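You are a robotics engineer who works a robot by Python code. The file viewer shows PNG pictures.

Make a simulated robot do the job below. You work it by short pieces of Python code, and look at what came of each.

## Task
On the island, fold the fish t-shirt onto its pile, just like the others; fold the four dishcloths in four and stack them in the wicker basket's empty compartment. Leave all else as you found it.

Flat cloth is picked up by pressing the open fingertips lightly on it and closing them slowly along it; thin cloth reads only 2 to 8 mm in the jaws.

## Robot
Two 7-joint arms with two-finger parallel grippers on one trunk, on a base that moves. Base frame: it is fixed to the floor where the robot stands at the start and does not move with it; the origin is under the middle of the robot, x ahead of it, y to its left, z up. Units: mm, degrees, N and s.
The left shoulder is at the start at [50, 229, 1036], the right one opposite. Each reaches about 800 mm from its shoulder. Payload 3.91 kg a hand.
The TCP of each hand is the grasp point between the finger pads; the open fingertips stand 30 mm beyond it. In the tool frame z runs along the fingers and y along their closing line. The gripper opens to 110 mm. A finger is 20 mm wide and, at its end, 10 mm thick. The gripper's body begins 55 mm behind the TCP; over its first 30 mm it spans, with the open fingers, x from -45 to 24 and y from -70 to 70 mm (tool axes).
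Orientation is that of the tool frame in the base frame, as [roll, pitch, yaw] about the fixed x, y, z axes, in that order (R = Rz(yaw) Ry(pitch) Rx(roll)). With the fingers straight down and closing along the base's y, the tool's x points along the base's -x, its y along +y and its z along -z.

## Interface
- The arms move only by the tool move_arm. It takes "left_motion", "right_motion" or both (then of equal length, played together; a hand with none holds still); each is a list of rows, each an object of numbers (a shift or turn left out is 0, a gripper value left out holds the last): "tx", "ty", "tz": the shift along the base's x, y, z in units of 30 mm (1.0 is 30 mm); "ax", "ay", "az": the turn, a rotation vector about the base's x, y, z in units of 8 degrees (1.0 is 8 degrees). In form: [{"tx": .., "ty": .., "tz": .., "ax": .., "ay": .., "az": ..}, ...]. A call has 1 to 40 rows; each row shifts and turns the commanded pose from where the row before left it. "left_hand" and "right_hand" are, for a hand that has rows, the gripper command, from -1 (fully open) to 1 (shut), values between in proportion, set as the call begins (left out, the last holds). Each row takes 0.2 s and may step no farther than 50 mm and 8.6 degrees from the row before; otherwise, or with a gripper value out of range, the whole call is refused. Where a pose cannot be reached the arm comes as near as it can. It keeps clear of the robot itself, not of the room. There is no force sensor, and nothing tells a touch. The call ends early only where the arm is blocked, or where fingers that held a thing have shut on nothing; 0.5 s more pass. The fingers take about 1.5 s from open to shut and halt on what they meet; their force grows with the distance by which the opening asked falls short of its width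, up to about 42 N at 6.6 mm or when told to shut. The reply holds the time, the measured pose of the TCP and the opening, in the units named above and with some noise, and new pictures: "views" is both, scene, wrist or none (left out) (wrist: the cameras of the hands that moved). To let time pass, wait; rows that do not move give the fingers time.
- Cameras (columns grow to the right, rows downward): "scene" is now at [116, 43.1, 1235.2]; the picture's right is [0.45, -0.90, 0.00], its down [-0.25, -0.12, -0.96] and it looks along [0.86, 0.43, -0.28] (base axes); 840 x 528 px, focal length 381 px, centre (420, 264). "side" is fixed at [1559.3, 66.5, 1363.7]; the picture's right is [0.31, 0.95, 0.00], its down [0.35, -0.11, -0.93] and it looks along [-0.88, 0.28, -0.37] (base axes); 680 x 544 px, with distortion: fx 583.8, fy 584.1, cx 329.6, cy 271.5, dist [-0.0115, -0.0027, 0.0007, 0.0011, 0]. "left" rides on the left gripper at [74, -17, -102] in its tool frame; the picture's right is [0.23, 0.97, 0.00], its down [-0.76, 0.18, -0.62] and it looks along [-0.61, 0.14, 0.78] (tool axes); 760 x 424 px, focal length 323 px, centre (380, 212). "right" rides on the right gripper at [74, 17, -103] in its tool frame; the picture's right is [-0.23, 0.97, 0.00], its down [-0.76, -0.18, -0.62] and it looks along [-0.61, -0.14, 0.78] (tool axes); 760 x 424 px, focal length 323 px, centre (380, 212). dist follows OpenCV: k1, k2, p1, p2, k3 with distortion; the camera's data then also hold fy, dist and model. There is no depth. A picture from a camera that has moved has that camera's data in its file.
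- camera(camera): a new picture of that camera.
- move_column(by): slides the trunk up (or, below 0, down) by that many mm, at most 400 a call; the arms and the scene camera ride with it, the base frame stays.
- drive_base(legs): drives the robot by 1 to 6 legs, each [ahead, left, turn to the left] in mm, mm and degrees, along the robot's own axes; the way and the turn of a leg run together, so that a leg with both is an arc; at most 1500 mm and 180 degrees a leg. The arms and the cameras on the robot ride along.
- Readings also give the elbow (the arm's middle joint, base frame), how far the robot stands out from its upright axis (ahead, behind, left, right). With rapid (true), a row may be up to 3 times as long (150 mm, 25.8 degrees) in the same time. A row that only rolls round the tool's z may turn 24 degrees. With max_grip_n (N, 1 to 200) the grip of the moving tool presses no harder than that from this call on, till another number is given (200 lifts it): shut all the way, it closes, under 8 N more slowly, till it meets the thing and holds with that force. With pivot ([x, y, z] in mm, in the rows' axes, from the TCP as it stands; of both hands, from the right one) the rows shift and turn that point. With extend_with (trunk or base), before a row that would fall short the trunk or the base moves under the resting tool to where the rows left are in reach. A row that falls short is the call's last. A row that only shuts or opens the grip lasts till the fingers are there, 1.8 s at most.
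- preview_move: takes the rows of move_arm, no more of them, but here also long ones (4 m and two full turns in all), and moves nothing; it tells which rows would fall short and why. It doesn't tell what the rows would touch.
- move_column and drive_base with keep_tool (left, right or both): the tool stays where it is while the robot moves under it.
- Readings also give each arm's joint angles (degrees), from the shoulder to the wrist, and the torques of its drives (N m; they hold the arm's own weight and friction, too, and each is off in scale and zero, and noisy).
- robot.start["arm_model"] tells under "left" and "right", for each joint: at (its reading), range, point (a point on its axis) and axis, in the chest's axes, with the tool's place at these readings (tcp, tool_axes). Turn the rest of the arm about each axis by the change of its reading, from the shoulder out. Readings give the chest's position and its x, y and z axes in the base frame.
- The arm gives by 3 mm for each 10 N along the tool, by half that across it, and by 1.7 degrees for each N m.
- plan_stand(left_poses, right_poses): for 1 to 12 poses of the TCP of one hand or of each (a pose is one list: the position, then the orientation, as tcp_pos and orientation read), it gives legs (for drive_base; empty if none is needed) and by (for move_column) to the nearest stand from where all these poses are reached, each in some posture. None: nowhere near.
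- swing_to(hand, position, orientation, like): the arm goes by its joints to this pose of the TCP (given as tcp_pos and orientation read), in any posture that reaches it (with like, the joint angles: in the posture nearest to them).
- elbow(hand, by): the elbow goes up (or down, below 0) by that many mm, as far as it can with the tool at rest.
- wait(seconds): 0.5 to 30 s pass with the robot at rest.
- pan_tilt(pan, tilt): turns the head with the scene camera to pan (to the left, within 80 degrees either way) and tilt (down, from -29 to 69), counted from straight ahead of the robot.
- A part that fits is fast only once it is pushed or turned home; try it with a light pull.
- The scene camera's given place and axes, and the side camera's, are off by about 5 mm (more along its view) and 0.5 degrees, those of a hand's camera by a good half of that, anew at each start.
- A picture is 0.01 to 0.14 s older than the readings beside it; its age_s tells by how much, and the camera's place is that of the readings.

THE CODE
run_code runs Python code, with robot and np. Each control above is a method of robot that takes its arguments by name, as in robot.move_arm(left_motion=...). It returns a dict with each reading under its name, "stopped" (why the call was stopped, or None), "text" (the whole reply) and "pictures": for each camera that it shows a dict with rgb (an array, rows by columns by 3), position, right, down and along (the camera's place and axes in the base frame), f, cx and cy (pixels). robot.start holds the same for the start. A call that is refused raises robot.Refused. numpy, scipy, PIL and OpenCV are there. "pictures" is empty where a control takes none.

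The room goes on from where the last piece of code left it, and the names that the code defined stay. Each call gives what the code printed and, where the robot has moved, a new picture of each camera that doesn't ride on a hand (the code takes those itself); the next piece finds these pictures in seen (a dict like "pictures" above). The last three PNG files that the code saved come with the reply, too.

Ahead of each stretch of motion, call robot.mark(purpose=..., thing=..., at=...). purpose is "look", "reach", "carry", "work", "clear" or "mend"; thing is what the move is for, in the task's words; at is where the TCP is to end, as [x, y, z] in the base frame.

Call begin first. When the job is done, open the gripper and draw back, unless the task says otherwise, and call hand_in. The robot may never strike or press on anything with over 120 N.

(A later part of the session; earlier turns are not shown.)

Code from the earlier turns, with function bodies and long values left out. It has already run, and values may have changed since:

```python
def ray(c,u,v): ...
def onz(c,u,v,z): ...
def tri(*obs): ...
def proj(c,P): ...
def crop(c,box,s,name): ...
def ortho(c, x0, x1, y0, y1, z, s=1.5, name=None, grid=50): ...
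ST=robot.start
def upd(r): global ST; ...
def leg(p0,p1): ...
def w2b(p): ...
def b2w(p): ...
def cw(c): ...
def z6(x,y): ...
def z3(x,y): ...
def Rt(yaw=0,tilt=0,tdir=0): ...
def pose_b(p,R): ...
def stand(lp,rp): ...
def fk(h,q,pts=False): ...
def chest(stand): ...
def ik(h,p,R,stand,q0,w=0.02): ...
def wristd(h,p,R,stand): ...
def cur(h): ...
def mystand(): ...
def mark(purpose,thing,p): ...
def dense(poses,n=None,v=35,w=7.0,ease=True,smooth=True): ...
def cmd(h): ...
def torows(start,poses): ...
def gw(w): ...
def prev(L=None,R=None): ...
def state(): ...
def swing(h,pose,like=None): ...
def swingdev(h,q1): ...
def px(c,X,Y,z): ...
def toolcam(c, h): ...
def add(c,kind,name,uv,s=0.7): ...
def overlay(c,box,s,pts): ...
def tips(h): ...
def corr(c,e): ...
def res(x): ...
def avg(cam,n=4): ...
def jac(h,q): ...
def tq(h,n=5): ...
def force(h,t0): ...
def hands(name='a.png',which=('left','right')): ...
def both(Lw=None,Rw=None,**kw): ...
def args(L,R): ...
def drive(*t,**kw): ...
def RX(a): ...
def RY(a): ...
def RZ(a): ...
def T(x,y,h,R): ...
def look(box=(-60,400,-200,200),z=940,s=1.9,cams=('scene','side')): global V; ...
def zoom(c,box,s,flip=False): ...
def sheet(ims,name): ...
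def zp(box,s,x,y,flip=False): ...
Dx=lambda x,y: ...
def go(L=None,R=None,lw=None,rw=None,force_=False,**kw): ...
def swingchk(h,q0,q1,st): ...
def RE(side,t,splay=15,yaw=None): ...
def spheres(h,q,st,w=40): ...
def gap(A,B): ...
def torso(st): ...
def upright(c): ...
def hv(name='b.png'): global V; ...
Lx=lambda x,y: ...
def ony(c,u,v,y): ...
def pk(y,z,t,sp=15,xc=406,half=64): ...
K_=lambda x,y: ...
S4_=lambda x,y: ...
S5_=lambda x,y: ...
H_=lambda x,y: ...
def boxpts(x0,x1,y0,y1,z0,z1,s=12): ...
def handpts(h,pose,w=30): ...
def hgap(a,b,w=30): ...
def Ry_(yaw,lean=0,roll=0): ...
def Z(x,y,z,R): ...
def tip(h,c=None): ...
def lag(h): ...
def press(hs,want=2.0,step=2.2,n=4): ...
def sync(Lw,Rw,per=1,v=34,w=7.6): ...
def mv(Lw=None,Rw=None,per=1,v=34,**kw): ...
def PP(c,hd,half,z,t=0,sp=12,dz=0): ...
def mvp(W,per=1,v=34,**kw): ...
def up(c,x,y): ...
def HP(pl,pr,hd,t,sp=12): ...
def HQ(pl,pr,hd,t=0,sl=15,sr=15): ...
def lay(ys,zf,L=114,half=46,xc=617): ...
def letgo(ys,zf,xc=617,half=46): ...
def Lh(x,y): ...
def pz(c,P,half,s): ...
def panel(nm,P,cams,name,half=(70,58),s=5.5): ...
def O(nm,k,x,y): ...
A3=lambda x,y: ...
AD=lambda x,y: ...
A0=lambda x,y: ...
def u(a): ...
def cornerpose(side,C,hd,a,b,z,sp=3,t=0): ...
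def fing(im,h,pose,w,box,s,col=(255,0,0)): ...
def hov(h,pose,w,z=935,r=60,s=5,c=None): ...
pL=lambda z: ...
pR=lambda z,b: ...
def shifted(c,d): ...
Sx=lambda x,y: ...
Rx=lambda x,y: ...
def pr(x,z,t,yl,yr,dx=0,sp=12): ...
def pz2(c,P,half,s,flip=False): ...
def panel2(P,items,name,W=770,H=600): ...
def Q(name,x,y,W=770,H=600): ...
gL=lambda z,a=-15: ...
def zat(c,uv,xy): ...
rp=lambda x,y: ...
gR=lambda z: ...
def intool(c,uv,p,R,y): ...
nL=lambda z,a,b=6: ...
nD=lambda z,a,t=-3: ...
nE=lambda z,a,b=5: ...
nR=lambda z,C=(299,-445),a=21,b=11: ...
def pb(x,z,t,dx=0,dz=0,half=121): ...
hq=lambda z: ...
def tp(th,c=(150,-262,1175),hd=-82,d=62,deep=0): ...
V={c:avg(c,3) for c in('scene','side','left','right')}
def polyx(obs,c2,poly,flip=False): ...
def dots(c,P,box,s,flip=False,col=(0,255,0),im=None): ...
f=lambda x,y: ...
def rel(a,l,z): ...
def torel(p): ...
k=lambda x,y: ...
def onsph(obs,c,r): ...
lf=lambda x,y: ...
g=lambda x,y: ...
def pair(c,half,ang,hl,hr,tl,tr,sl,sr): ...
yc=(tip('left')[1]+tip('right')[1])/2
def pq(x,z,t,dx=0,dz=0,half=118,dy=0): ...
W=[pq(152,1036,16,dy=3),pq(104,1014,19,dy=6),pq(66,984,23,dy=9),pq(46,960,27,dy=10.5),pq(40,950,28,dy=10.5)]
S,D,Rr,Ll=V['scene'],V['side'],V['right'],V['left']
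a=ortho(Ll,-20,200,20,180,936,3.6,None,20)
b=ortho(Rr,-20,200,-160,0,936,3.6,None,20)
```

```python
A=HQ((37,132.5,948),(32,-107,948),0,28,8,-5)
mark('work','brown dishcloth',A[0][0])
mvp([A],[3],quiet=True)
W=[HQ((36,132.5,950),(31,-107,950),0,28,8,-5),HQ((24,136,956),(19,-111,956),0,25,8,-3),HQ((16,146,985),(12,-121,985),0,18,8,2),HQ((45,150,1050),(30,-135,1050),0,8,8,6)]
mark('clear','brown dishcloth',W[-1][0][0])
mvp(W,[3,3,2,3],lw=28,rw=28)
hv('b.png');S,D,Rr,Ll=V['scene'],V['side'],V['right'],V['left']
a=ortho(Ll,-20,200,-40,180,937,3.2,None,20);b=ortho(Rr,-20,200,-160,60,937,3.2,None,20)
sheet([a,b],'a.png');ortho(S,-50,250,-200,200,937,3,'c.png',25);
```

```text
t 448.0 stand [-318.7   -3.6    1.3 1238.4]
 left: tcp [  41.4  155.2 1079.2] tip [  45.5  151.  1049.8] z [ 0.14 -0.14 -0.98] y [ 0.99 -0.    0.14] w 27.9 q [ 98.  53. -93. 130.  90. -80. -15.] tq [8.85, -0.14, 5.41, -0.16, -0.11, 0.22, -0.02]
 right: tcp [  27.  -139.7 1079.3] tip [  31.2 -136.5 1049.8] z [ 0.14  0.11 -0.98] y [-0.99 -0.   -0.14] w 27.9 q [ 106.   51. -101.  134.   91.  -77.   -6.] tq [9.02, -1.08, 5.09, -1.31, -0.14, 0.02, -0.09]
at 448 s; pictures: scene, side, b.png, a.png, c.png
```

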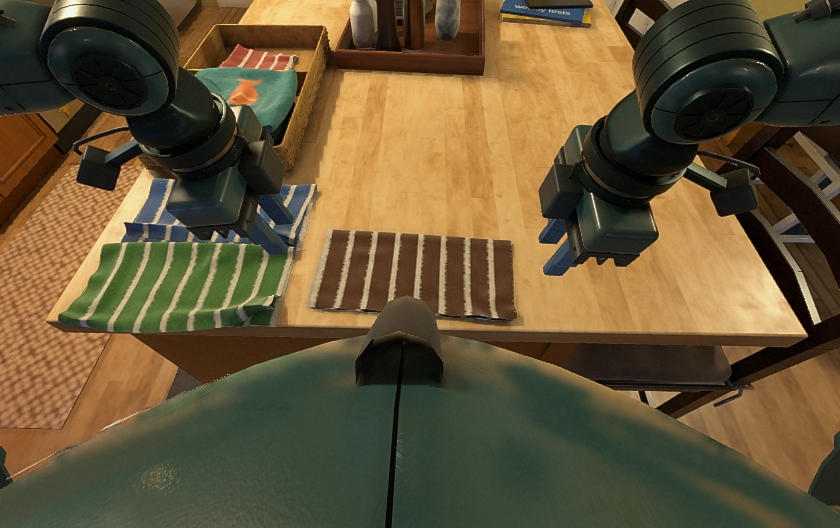

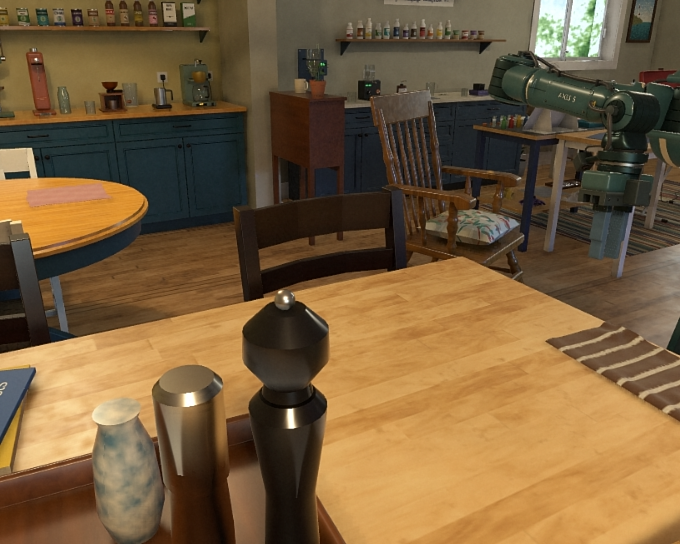

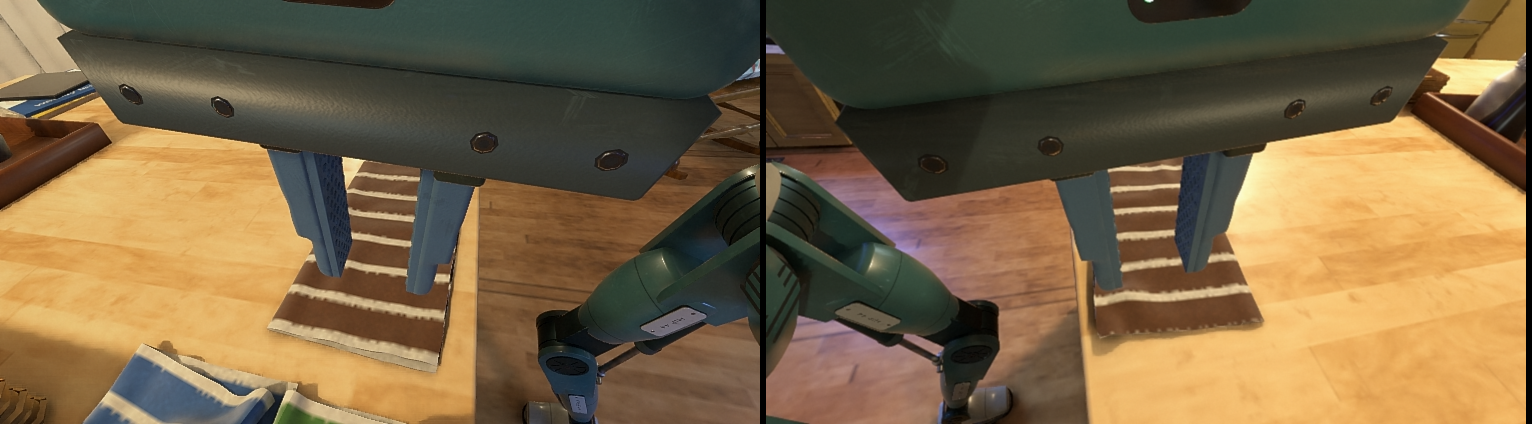

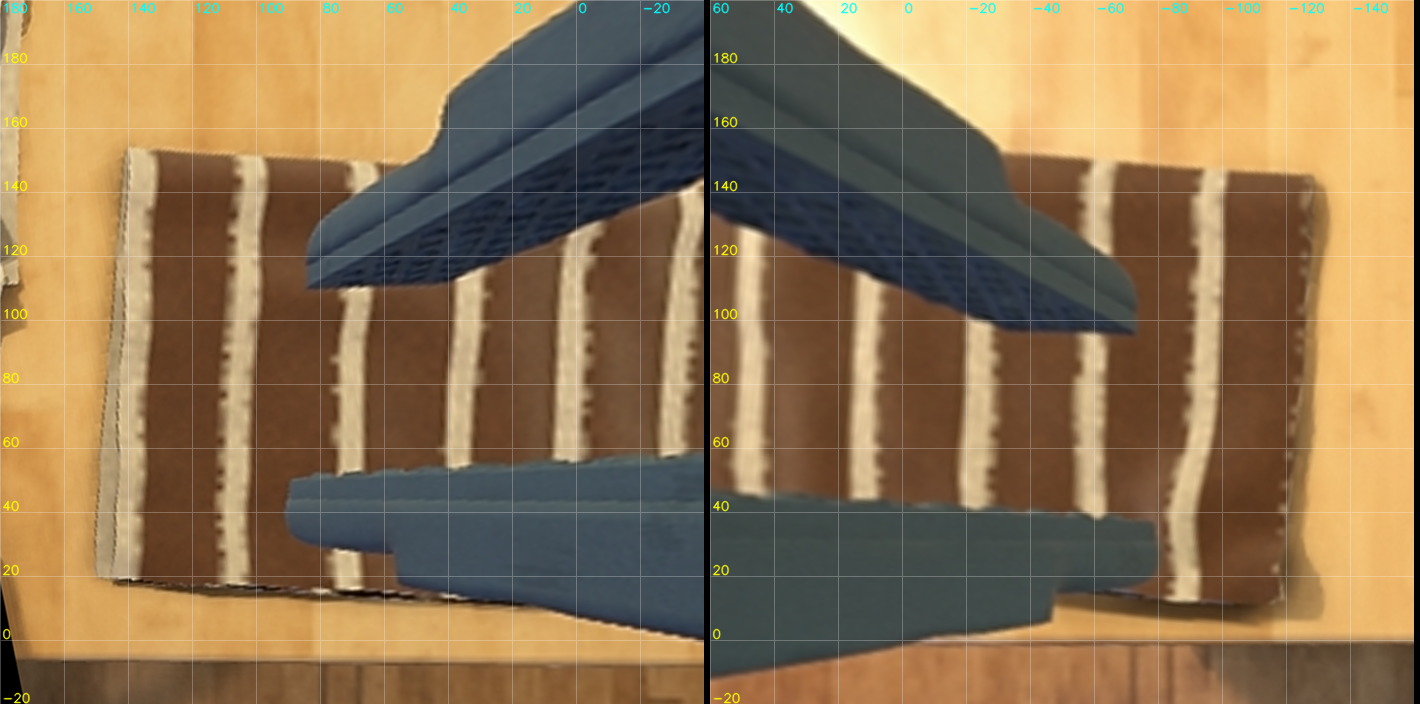

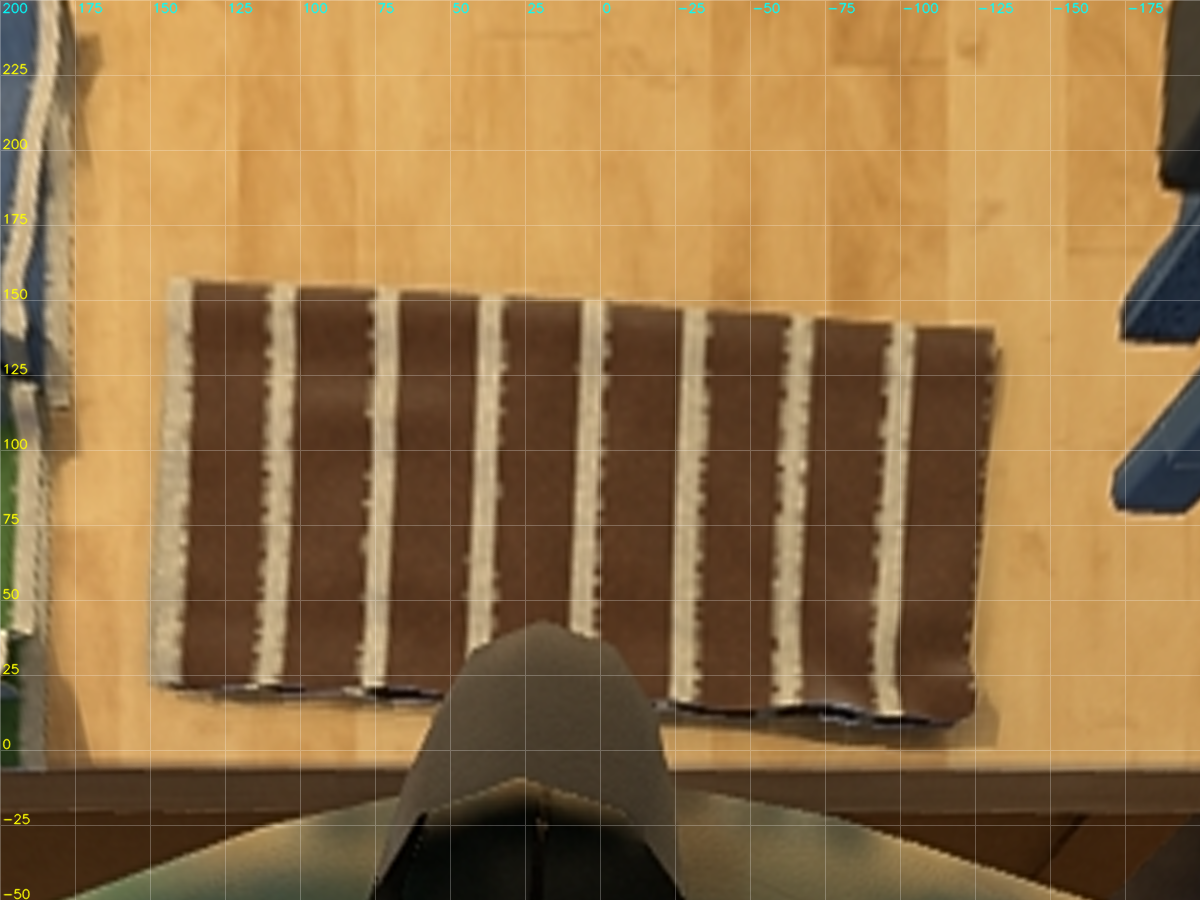

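```python
hd=-93
for sl,sr in((14,6),(12,8),(10,4)):
    A=HQ((132,6,935),(34,11,935),hd,0,sl,sr)
    print(sl,sr,hgap(*A,44),ik('left',*A[0],mystand(),ST['left_joint angles']),ik('right',*A[1],mystand(),ST['right_joint angles']))
def mid(c,hd,half,z,sl,sr,t=0):
    n=u(hd+90);return HQ((c[0]+n[0]*half,c[1]+n[1]*half,z),(c[0]-n[0]*half,c[1]-n[1]*half,z),hd,t,sl,sr)
W=[mid((70,8),-35,115,1045,10,6),mid((80,8),-70,75,1015,13,6),mid((83,8.5),-93,49,975,14,6)]
L_,R_=sync([a for a,b in W],[b for a,b in W],[5,5,4]);prev(L_,R_)
print([hgap(a,b,44) for a,b in zip(L_,R_)])
for a,b in W: print(ik('left',*a,mystand(),ST['left_joint angles']),ik('right',*b,mystand(),ST['right_joint angles']))
```

```text
14 6 39 (array([  82.,    8.,  -94.,   72.,   96.,  -89., -121.]), 0.0, array([  32.,  258., 1192.])) (array([  85.,   14., -101.,  111.,   75.,  -82.,  104.]), 0.0, array([  41., -282., 1207.]))
12 8 39 (array([  82.,    9.,  -95.,   74.,   95.,  -88., -120.]), 0.0, array([  32.,  263., 1195.])) (array([  83.,   14., -100.,  113.,   72.,  -84.,  105.]), 0.0, array([  41., -282., 1200.]))
10 4 30 (array([  83.,   10.,  -96.,   76.,   94.,  -86., -118.]), 0.0, array([  31.,  267., 1198.])) (array([  86.,   14., -102.,  110.,   78.,  -80.,  102.]), 0.0, array([  42., -282., 1213.]))
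PREVIEW every row is in reach
[205, 195, 186, 177, 165, 148, 129, 112, 99, 89, 80, 68, 54, 39]
(array([ 92.,  33., -89.,  95., 101., -88., -64.]), 0.0, array([  -7.,  385., 1250.])) (array([ 106.,   38., -101.,  132.,   95.,  -76.,   39.]), 0.0, array([ -13., -403., 1307.]))
(array([  88.,   16.,  -89.,   77.,  101.,  -93., -100.]), 0.0, array([  28.,  299., 1228.])) (array([ 101.,   21., -101.,  123.,   89.,  -78.,   83.]), 0.0, array([  30., -318., 1292.]))
(array([  85.,    9.,  -92.,   73.,   98.,  -93., -120.]), 0.0, array([  33.,  262., 1210.])) (array([  93.,   14., -101.,  113.,   83.,  -80.,  104.]), 0.0, array([  43., -281., 1251.]))
at 448 s; pictures: scene, side
```

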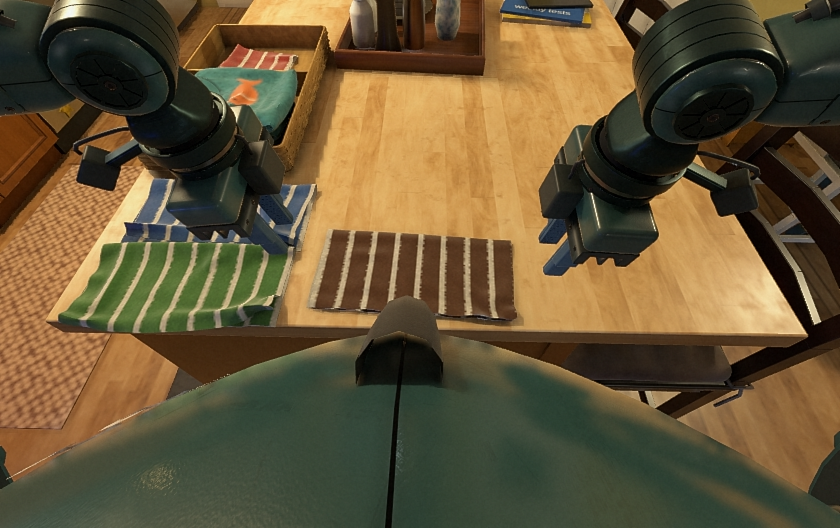

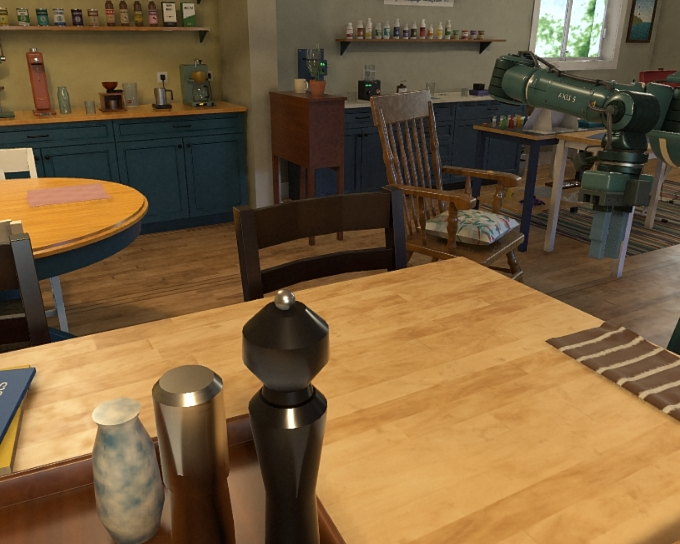

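```python
mark('reach','brown dishcloth',W[-1][0][0])
go(L_,R_,lw=44,rw=44)
hv('b.png');S,D,Rr,Ll=V['scene'],V['side'],V['right'],V['left']
A=HQ((132,6,936),(34,11,936),hd,0,14,6)
sheet([hov('left',A[0],44,937,70,5),hov('right',A[1],44,937,70,5)],'a.png')
```

```text
t 452.0 stand [-318.9   -3.5    1.3 1234.9]
 left: tcp [ 139.7    6.1 1004.9] tip [132.6   6.6 975.8] z [-0.24  0.02 -0.97] y [-0.06 -1.   -0.  ] w 43.9 q [  87.    9.  -94.   74.  100.  -92. -120.] tq [14.64, 0.16, 6.01, 0.56, 0.25, -0.2, 0.04]
 right: tcp [  31.9    9.9 1005.2] tip [ 34.9   9.7 975.4] z [ 0.1  -0.01 -0.99] y [ 0.05  1.   -0.  ] w 43.9 q [ 100.   13. -107.  113.   88.  -74.  104.] tq [11.93, 1.35, 5.7, -0.55, -0.18, -0.08, -0.04]
at 452 s; pictures: scene, side, b.png, a.png
```

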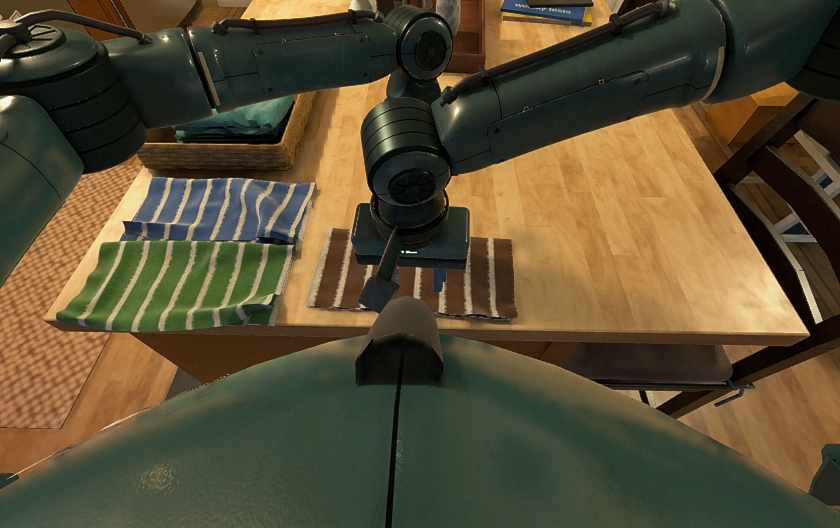

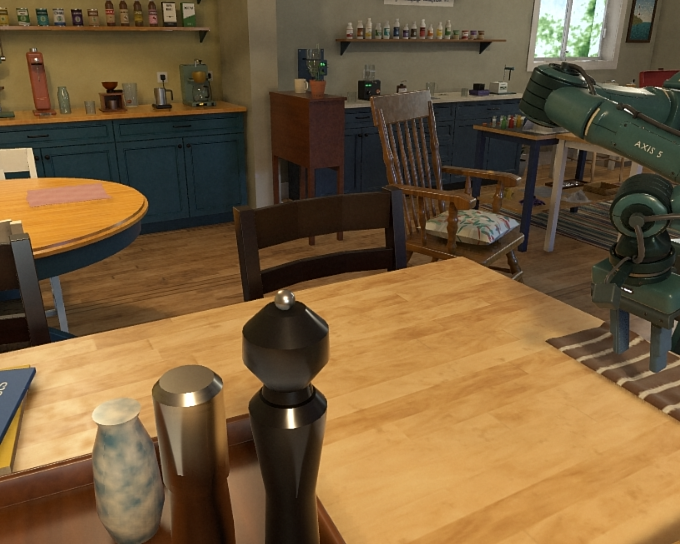

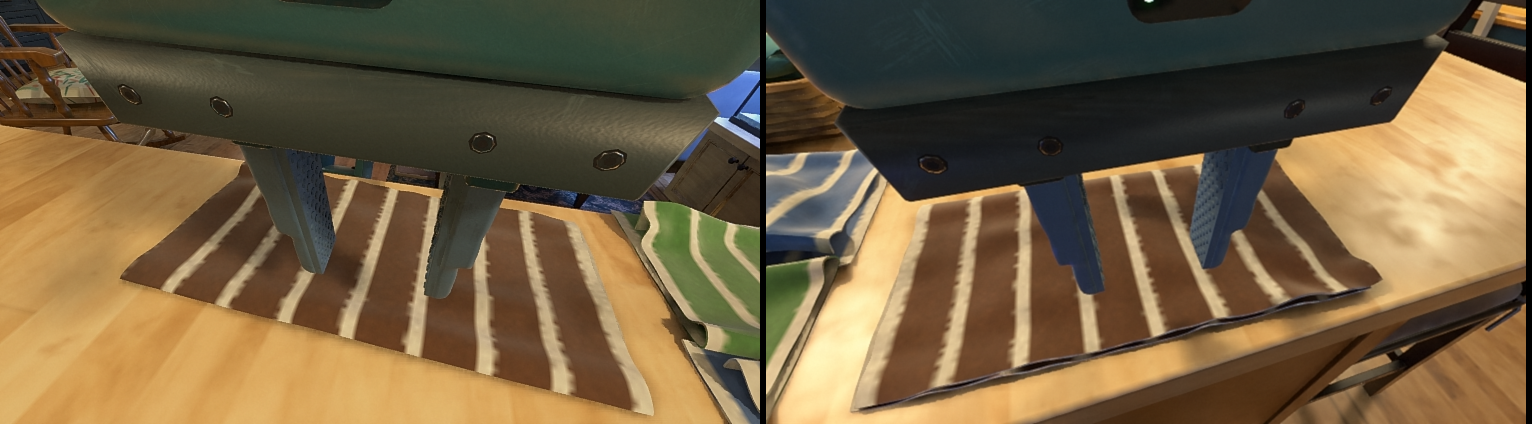

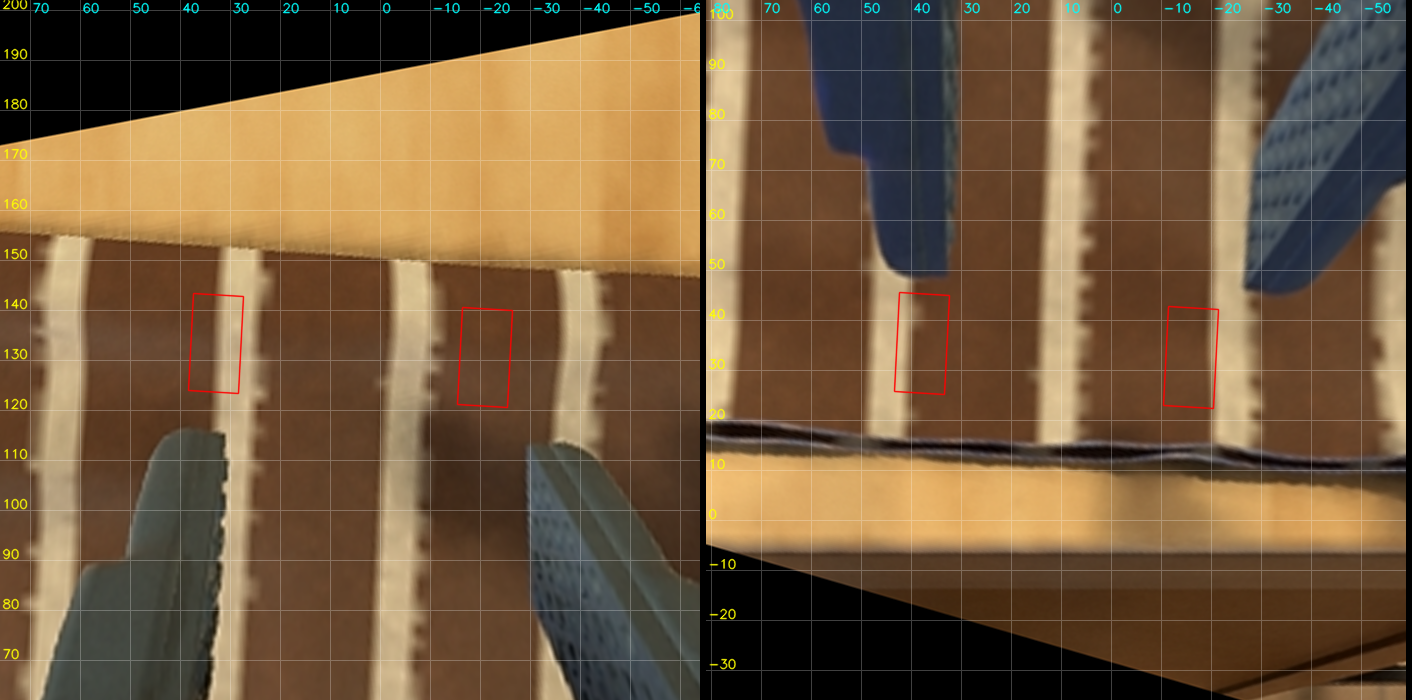

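```python
A=HQ((132,-3.5,936.5),(33,12,935),hd,0,12,5);print(hgap(*A,44))
A0=HQ((132,-2.5,948),(33,12,947),hd,0,12,5)
mark('reach','brown dishcloth',A[0][0])
mvp([A0,A],[2,2],quiet=True)
press(['left','right'],2.2)
hv('b.png')
```

```text
36
press {'left': (2.4, np.float64(936.7)), 'right': (3.6, np.float64(936.4))}
at 454 s; pictures: scene, side, b.png
```

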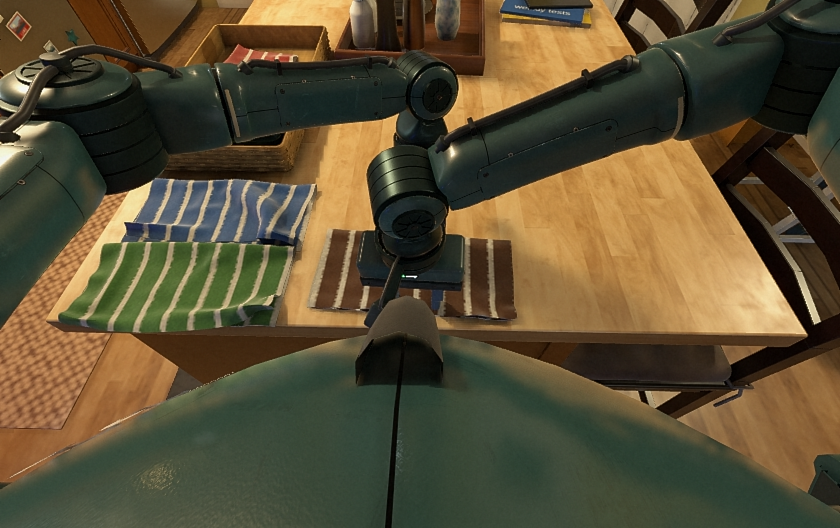

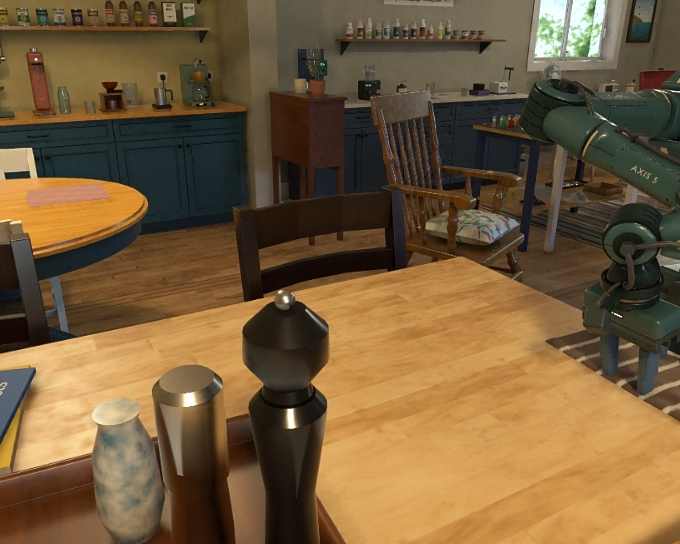

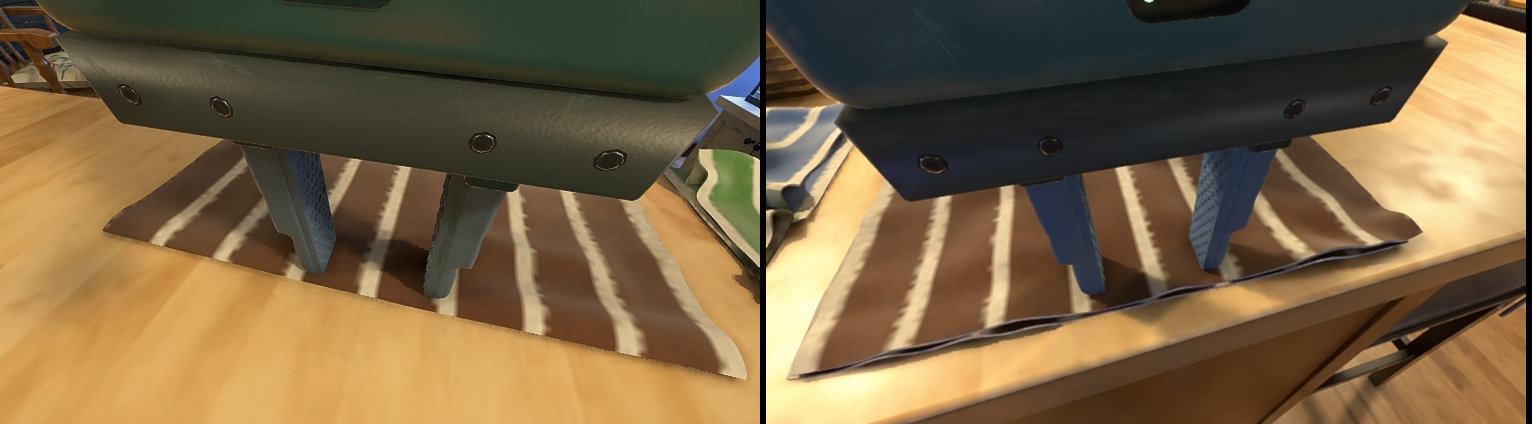

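```python
mark('work','brown dishcloth',cmd('left')[0])
go([cmd('left')],[cmd('right')],lw=0,rw=0)
hv('b.png');S,D,Rr,Ll=V['scene'],V['side'],V['right'],V['left']
sheet([zoom(Ll,(290,200,470,340),4.4,True),zoom(Rr,(300,200,480,340),4.4,True)],'a.png')
```

```text
left off by [-0.2  0.1  2.3]
   right off by [ 0.3 -0.6  3.4]
t 455.7 stand [-319.9   -3.6    1.3 1237.8]
 left: tcp [138.   -3.7 965.9] tip [131.9  -3.5 936.5] z [-0.2   0.01 -0.98] y [-0.06 -1.    0.  ] w 3.4 q [  83.    8.  -96.   73.   96.  -87. -120.] tq [12.75, -0.78, 4.56, 0.29, 0.03, -0.04, 0.02]
 right: tcp [ 30.7  11.5 966.1] tip [ 33.4  11.6 936.2] z [ 0.09  0.   -1.  ] y [0.05 1.   0.01] w 9.2 q [  95.   12. -110.  111.   82.  -71.  105.] tq [9.75, 0.48, 3.73, -0.67, -0.18, -0.04, -0.04]
at 456 s; pictures: scene, side, b.png, a.png
```

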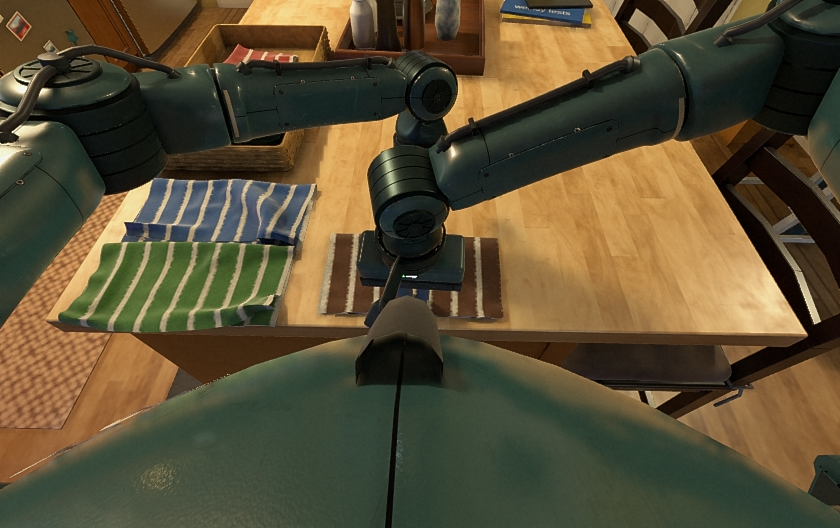

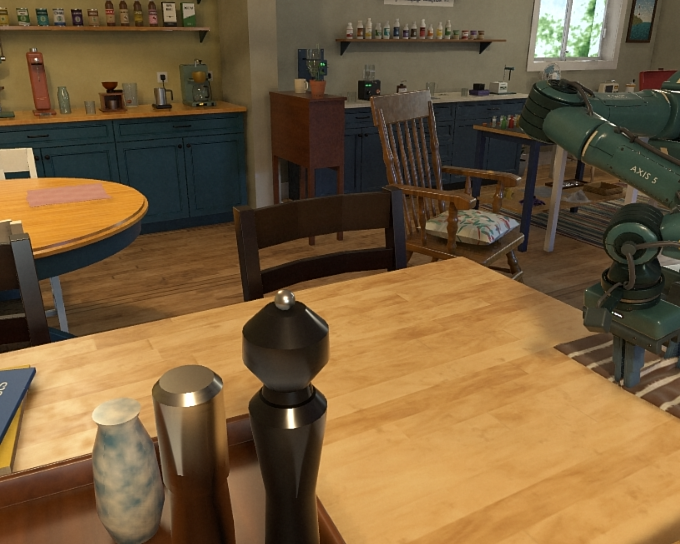

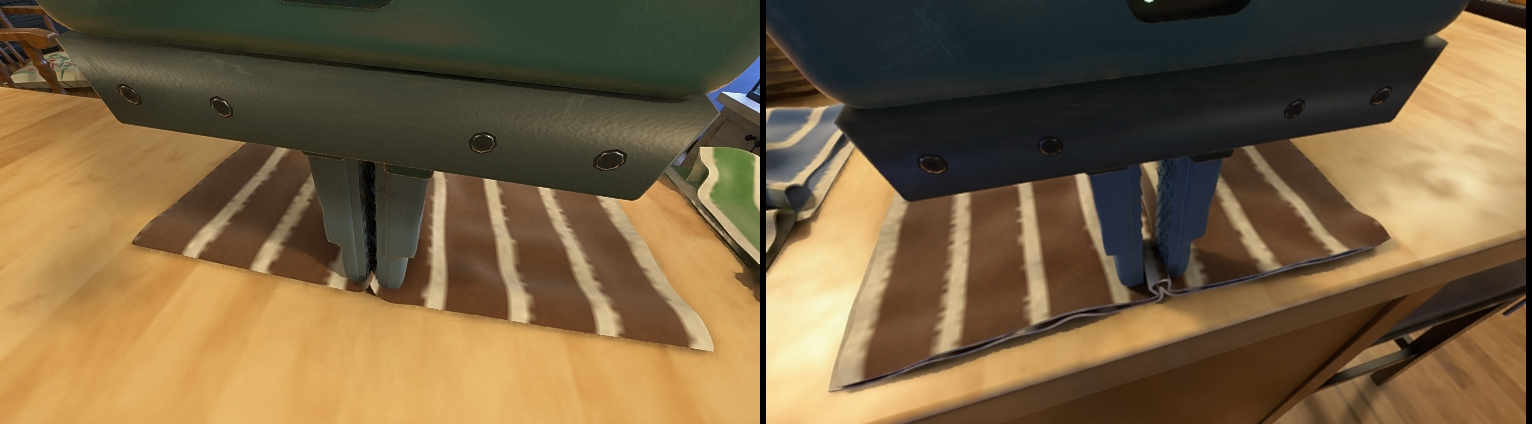

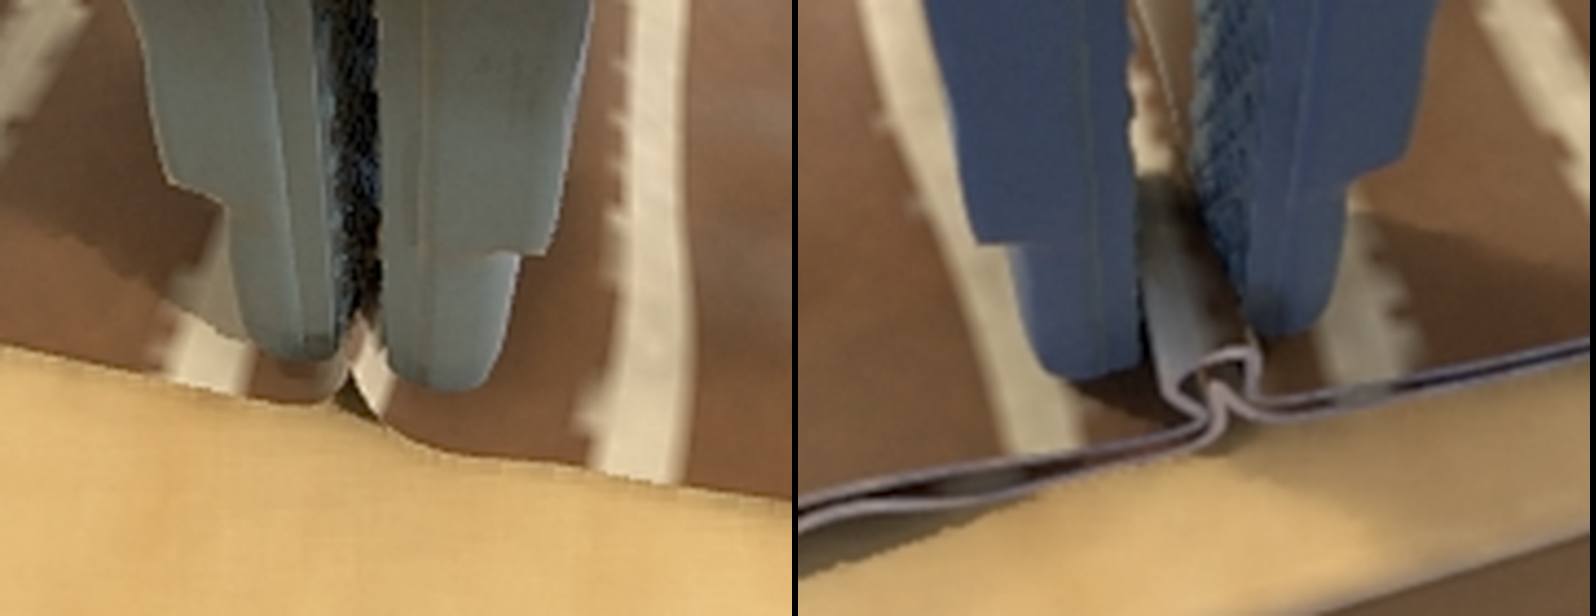

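```python
A1=HQ((132,-3.5,937.5),(33,12,937.2),hd,0,12,5)
mvp([A1],[2],lw=0,rw=0)
hv('b.png');S,D,Rr,Ll=V['scene'],V['side'],V['right'],V['left']
sheet([zoom(Ll,(290,200,470,340),4.4,True),zoom(Rr,(300,200,480,340),4.4,True)],'a.png')
```

```text
right off by [ 1.  -1.9  0.3]
t 456.8 stand [-319.1   -3.7    1.3 1237.6]
 left: tcp [138.1  -3.7 967.1] tip [131.8  -3.5 937.8] z [-0.21  0.01 -0.98] y [-0.06 -1.    0.  ] w 3.6 q [  83.    8.  -96.   73.   96.  -87. -120.] tq [14.1, -0.86, 5.78, 0.6, 0.17, -0.08, 0.01]
 right: tcp [ 31.4  10.3 967.4] tip [ 34.   10.1 937.5] z [ 0.09 -0.   -1.  ] y [0.05 1.   0.  ] w 8.4 q [  95.   12. -110.  111.   83.  -71.  105.] tq [11.65, 1.03, 5.48, -0.03, -0.22, 0.02, -0.02]
at 457 s; pictures: scene, side, b.png, a.png
```

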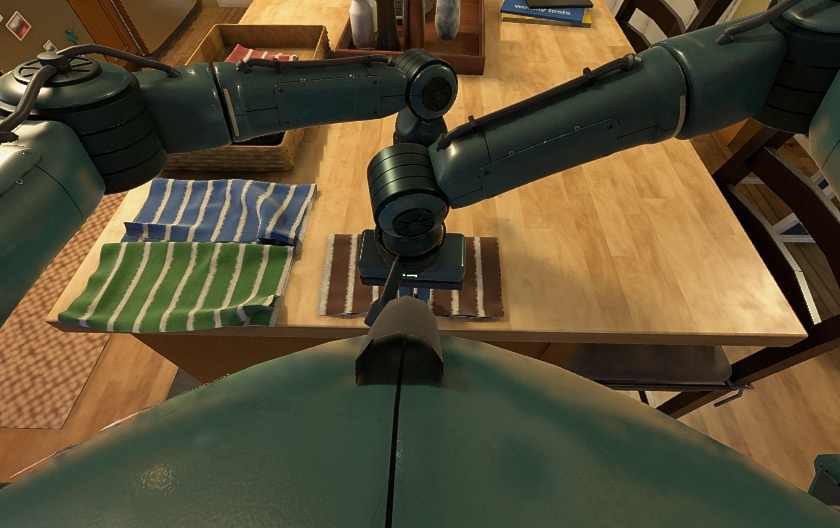

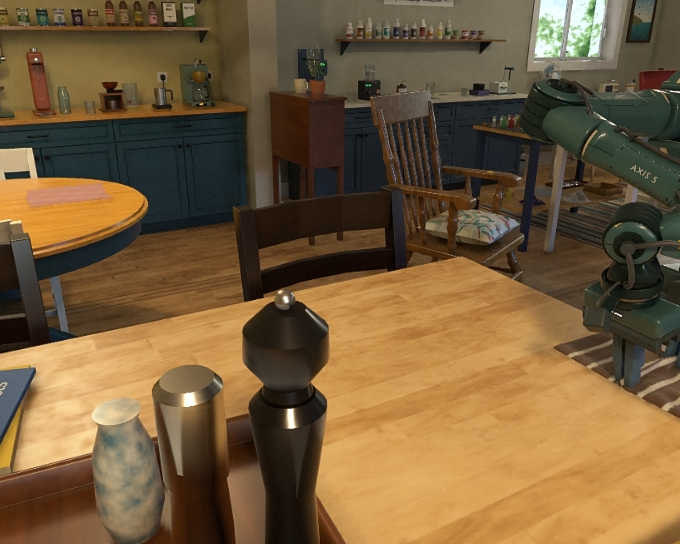

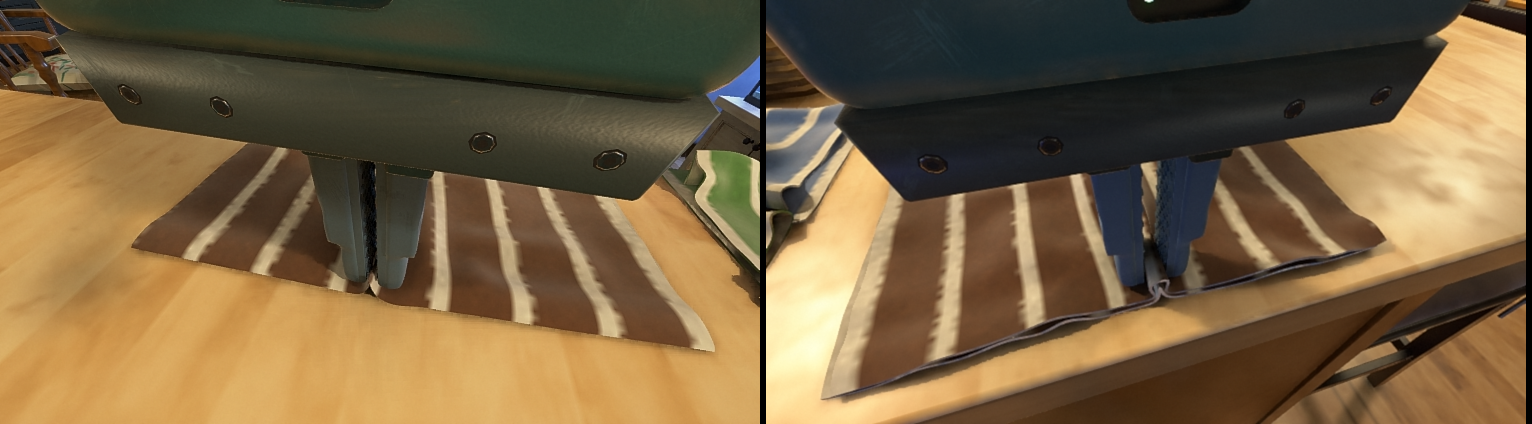

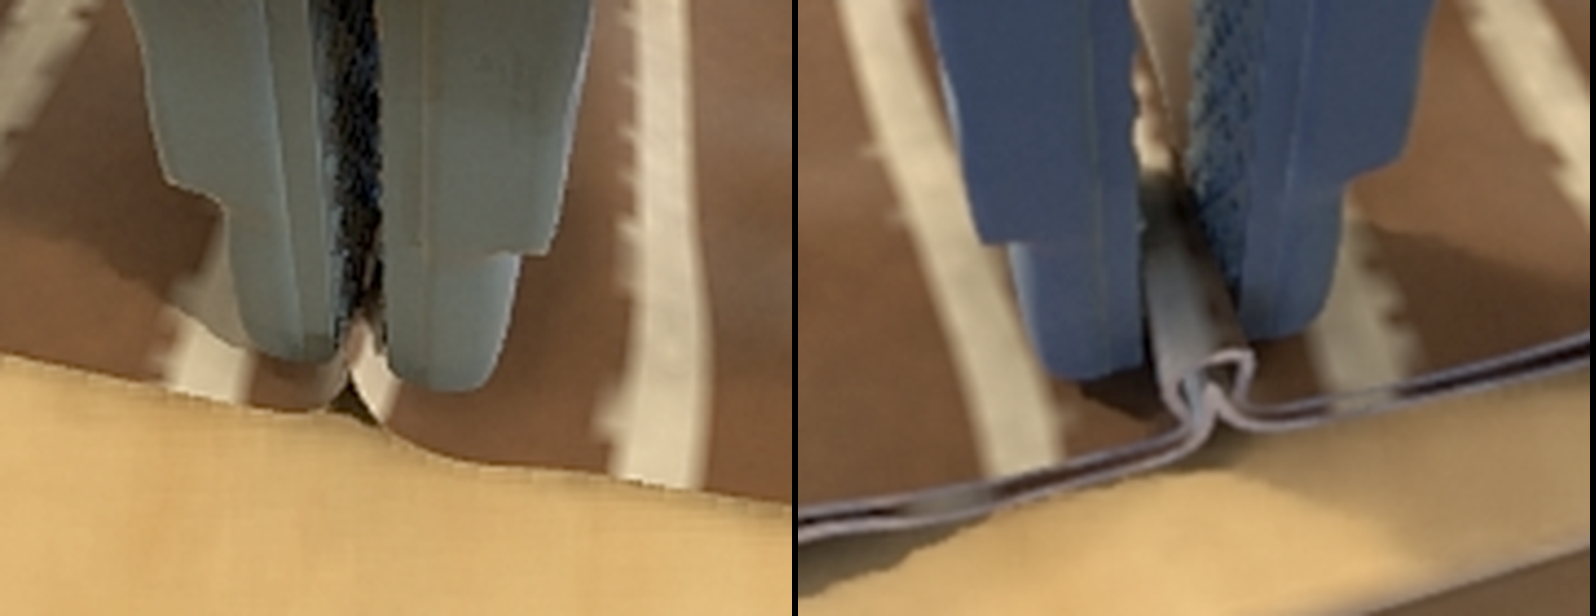

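```python
go(None,[cmd('right')],rw=0,max_grip_n=200)
hv('b.png');S,D,Rr,Ll=V['scene'],V['side'],V['right'],V['left']
sheet([zoom(Ll,(330,230,430,320),8,True),zoom(Rr,(340,230,440,320),8,True)],'a.png')
```

```text
t 457.0 stand [-319.    -3.5    1.3 1237.6]
 left: tcp [138.2  -3.5 967. ] tip [131.8  -3.3 937.7] z [-0.21  0.01 -0.98] y [-0.06 -1.    0.  ] w 3.6 q [  83.    8.  -96.   73.   96.  -87. -120.] tq [13.91, -0.65, 5.96, 0.6, 0.17, -0.09, 0.01]
 right: tcp [ 31.3  10.4 967.3] tip [ 34.   10.3 937.4] z [ 0.09 -0.   -1.  ] y [0.05 1.   0.  ] w 8.4 q [  95.   12. -110.  111.   83.  -71.  105.] tq [11.55, 0.78, 5.59, -0.15, -0.15, -0.08, -0.05]
at 457 s; pictures: scene, side, b.png, a.png
```

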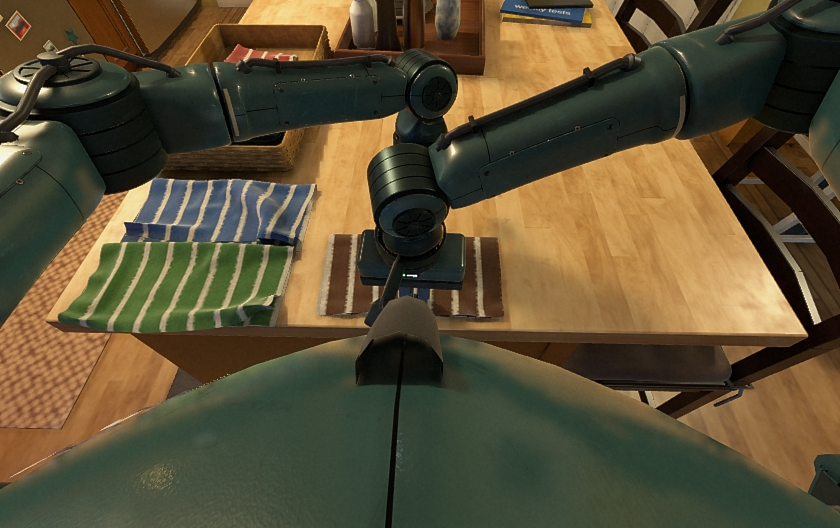

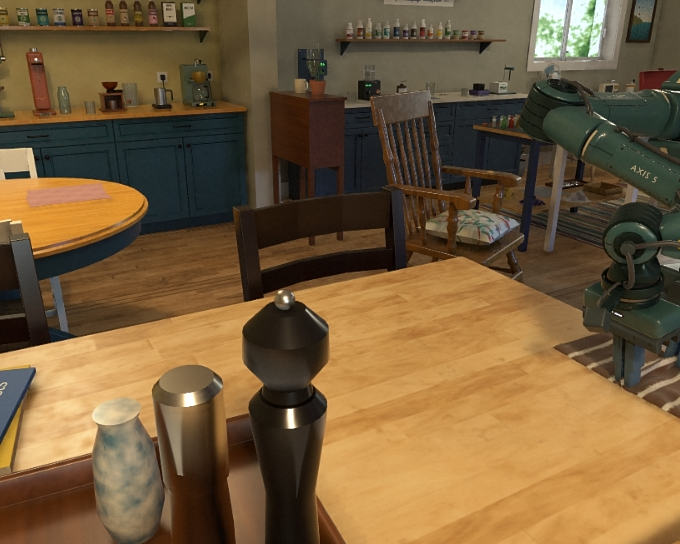

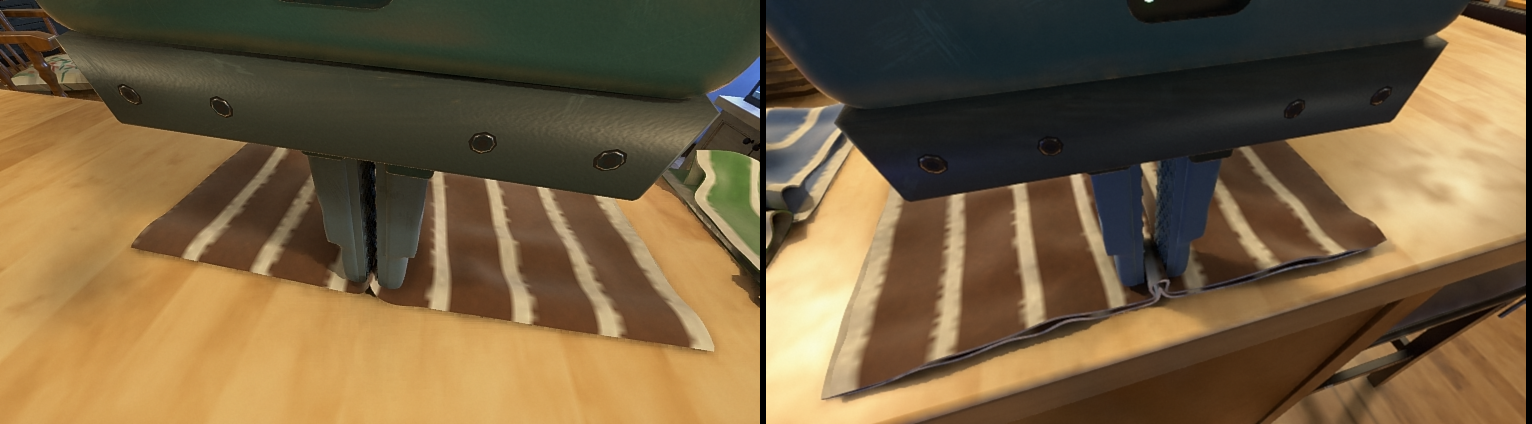

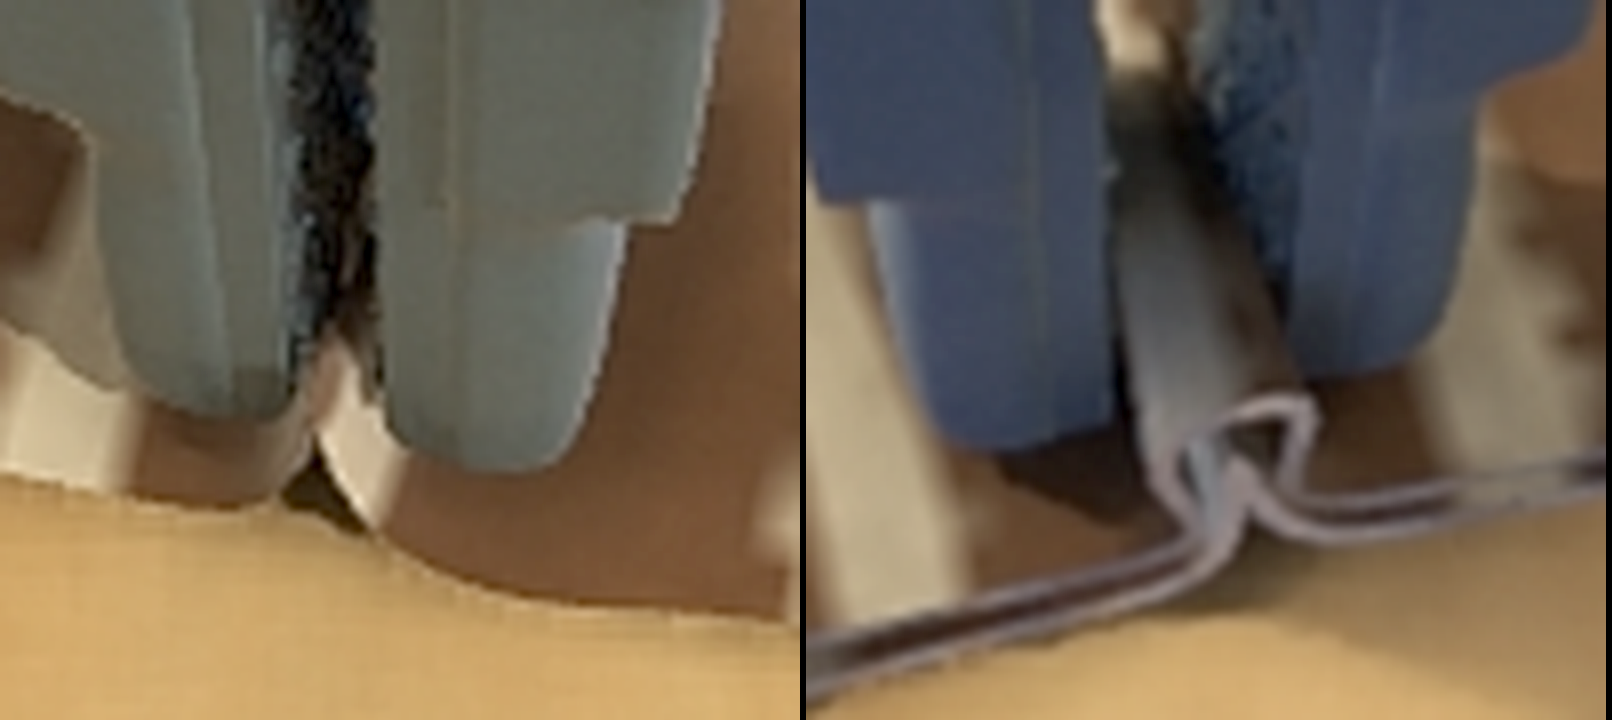

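```python
Rq=lambda y,z:HQ((132,-3.5,937.5),(33.5,y,z),hd,0,12,5)[1]
mark('mend','brown dishcloth',Rq(6,934)[0])
mv(None,[Rq(10.5,941),Rq(7,942),Rq(6,941)],[1,1,1],rw=27,max_grip_n=25,quiet=True)
mv(None,[Rq(6,934)],[2],quiet=True)
press(['right'],2.0)
hv('b.png');S,D,Rr,Ll=V['scene'],V['side'],V['right'],V['left']
sheet([zoom(Rr,(300,210,480,330),7,True)],'a.png')
```

```text
press {'right': (2.4, np.float64(936.4))}
at 459 s; pictures: scene, side, b.png, a.png
```

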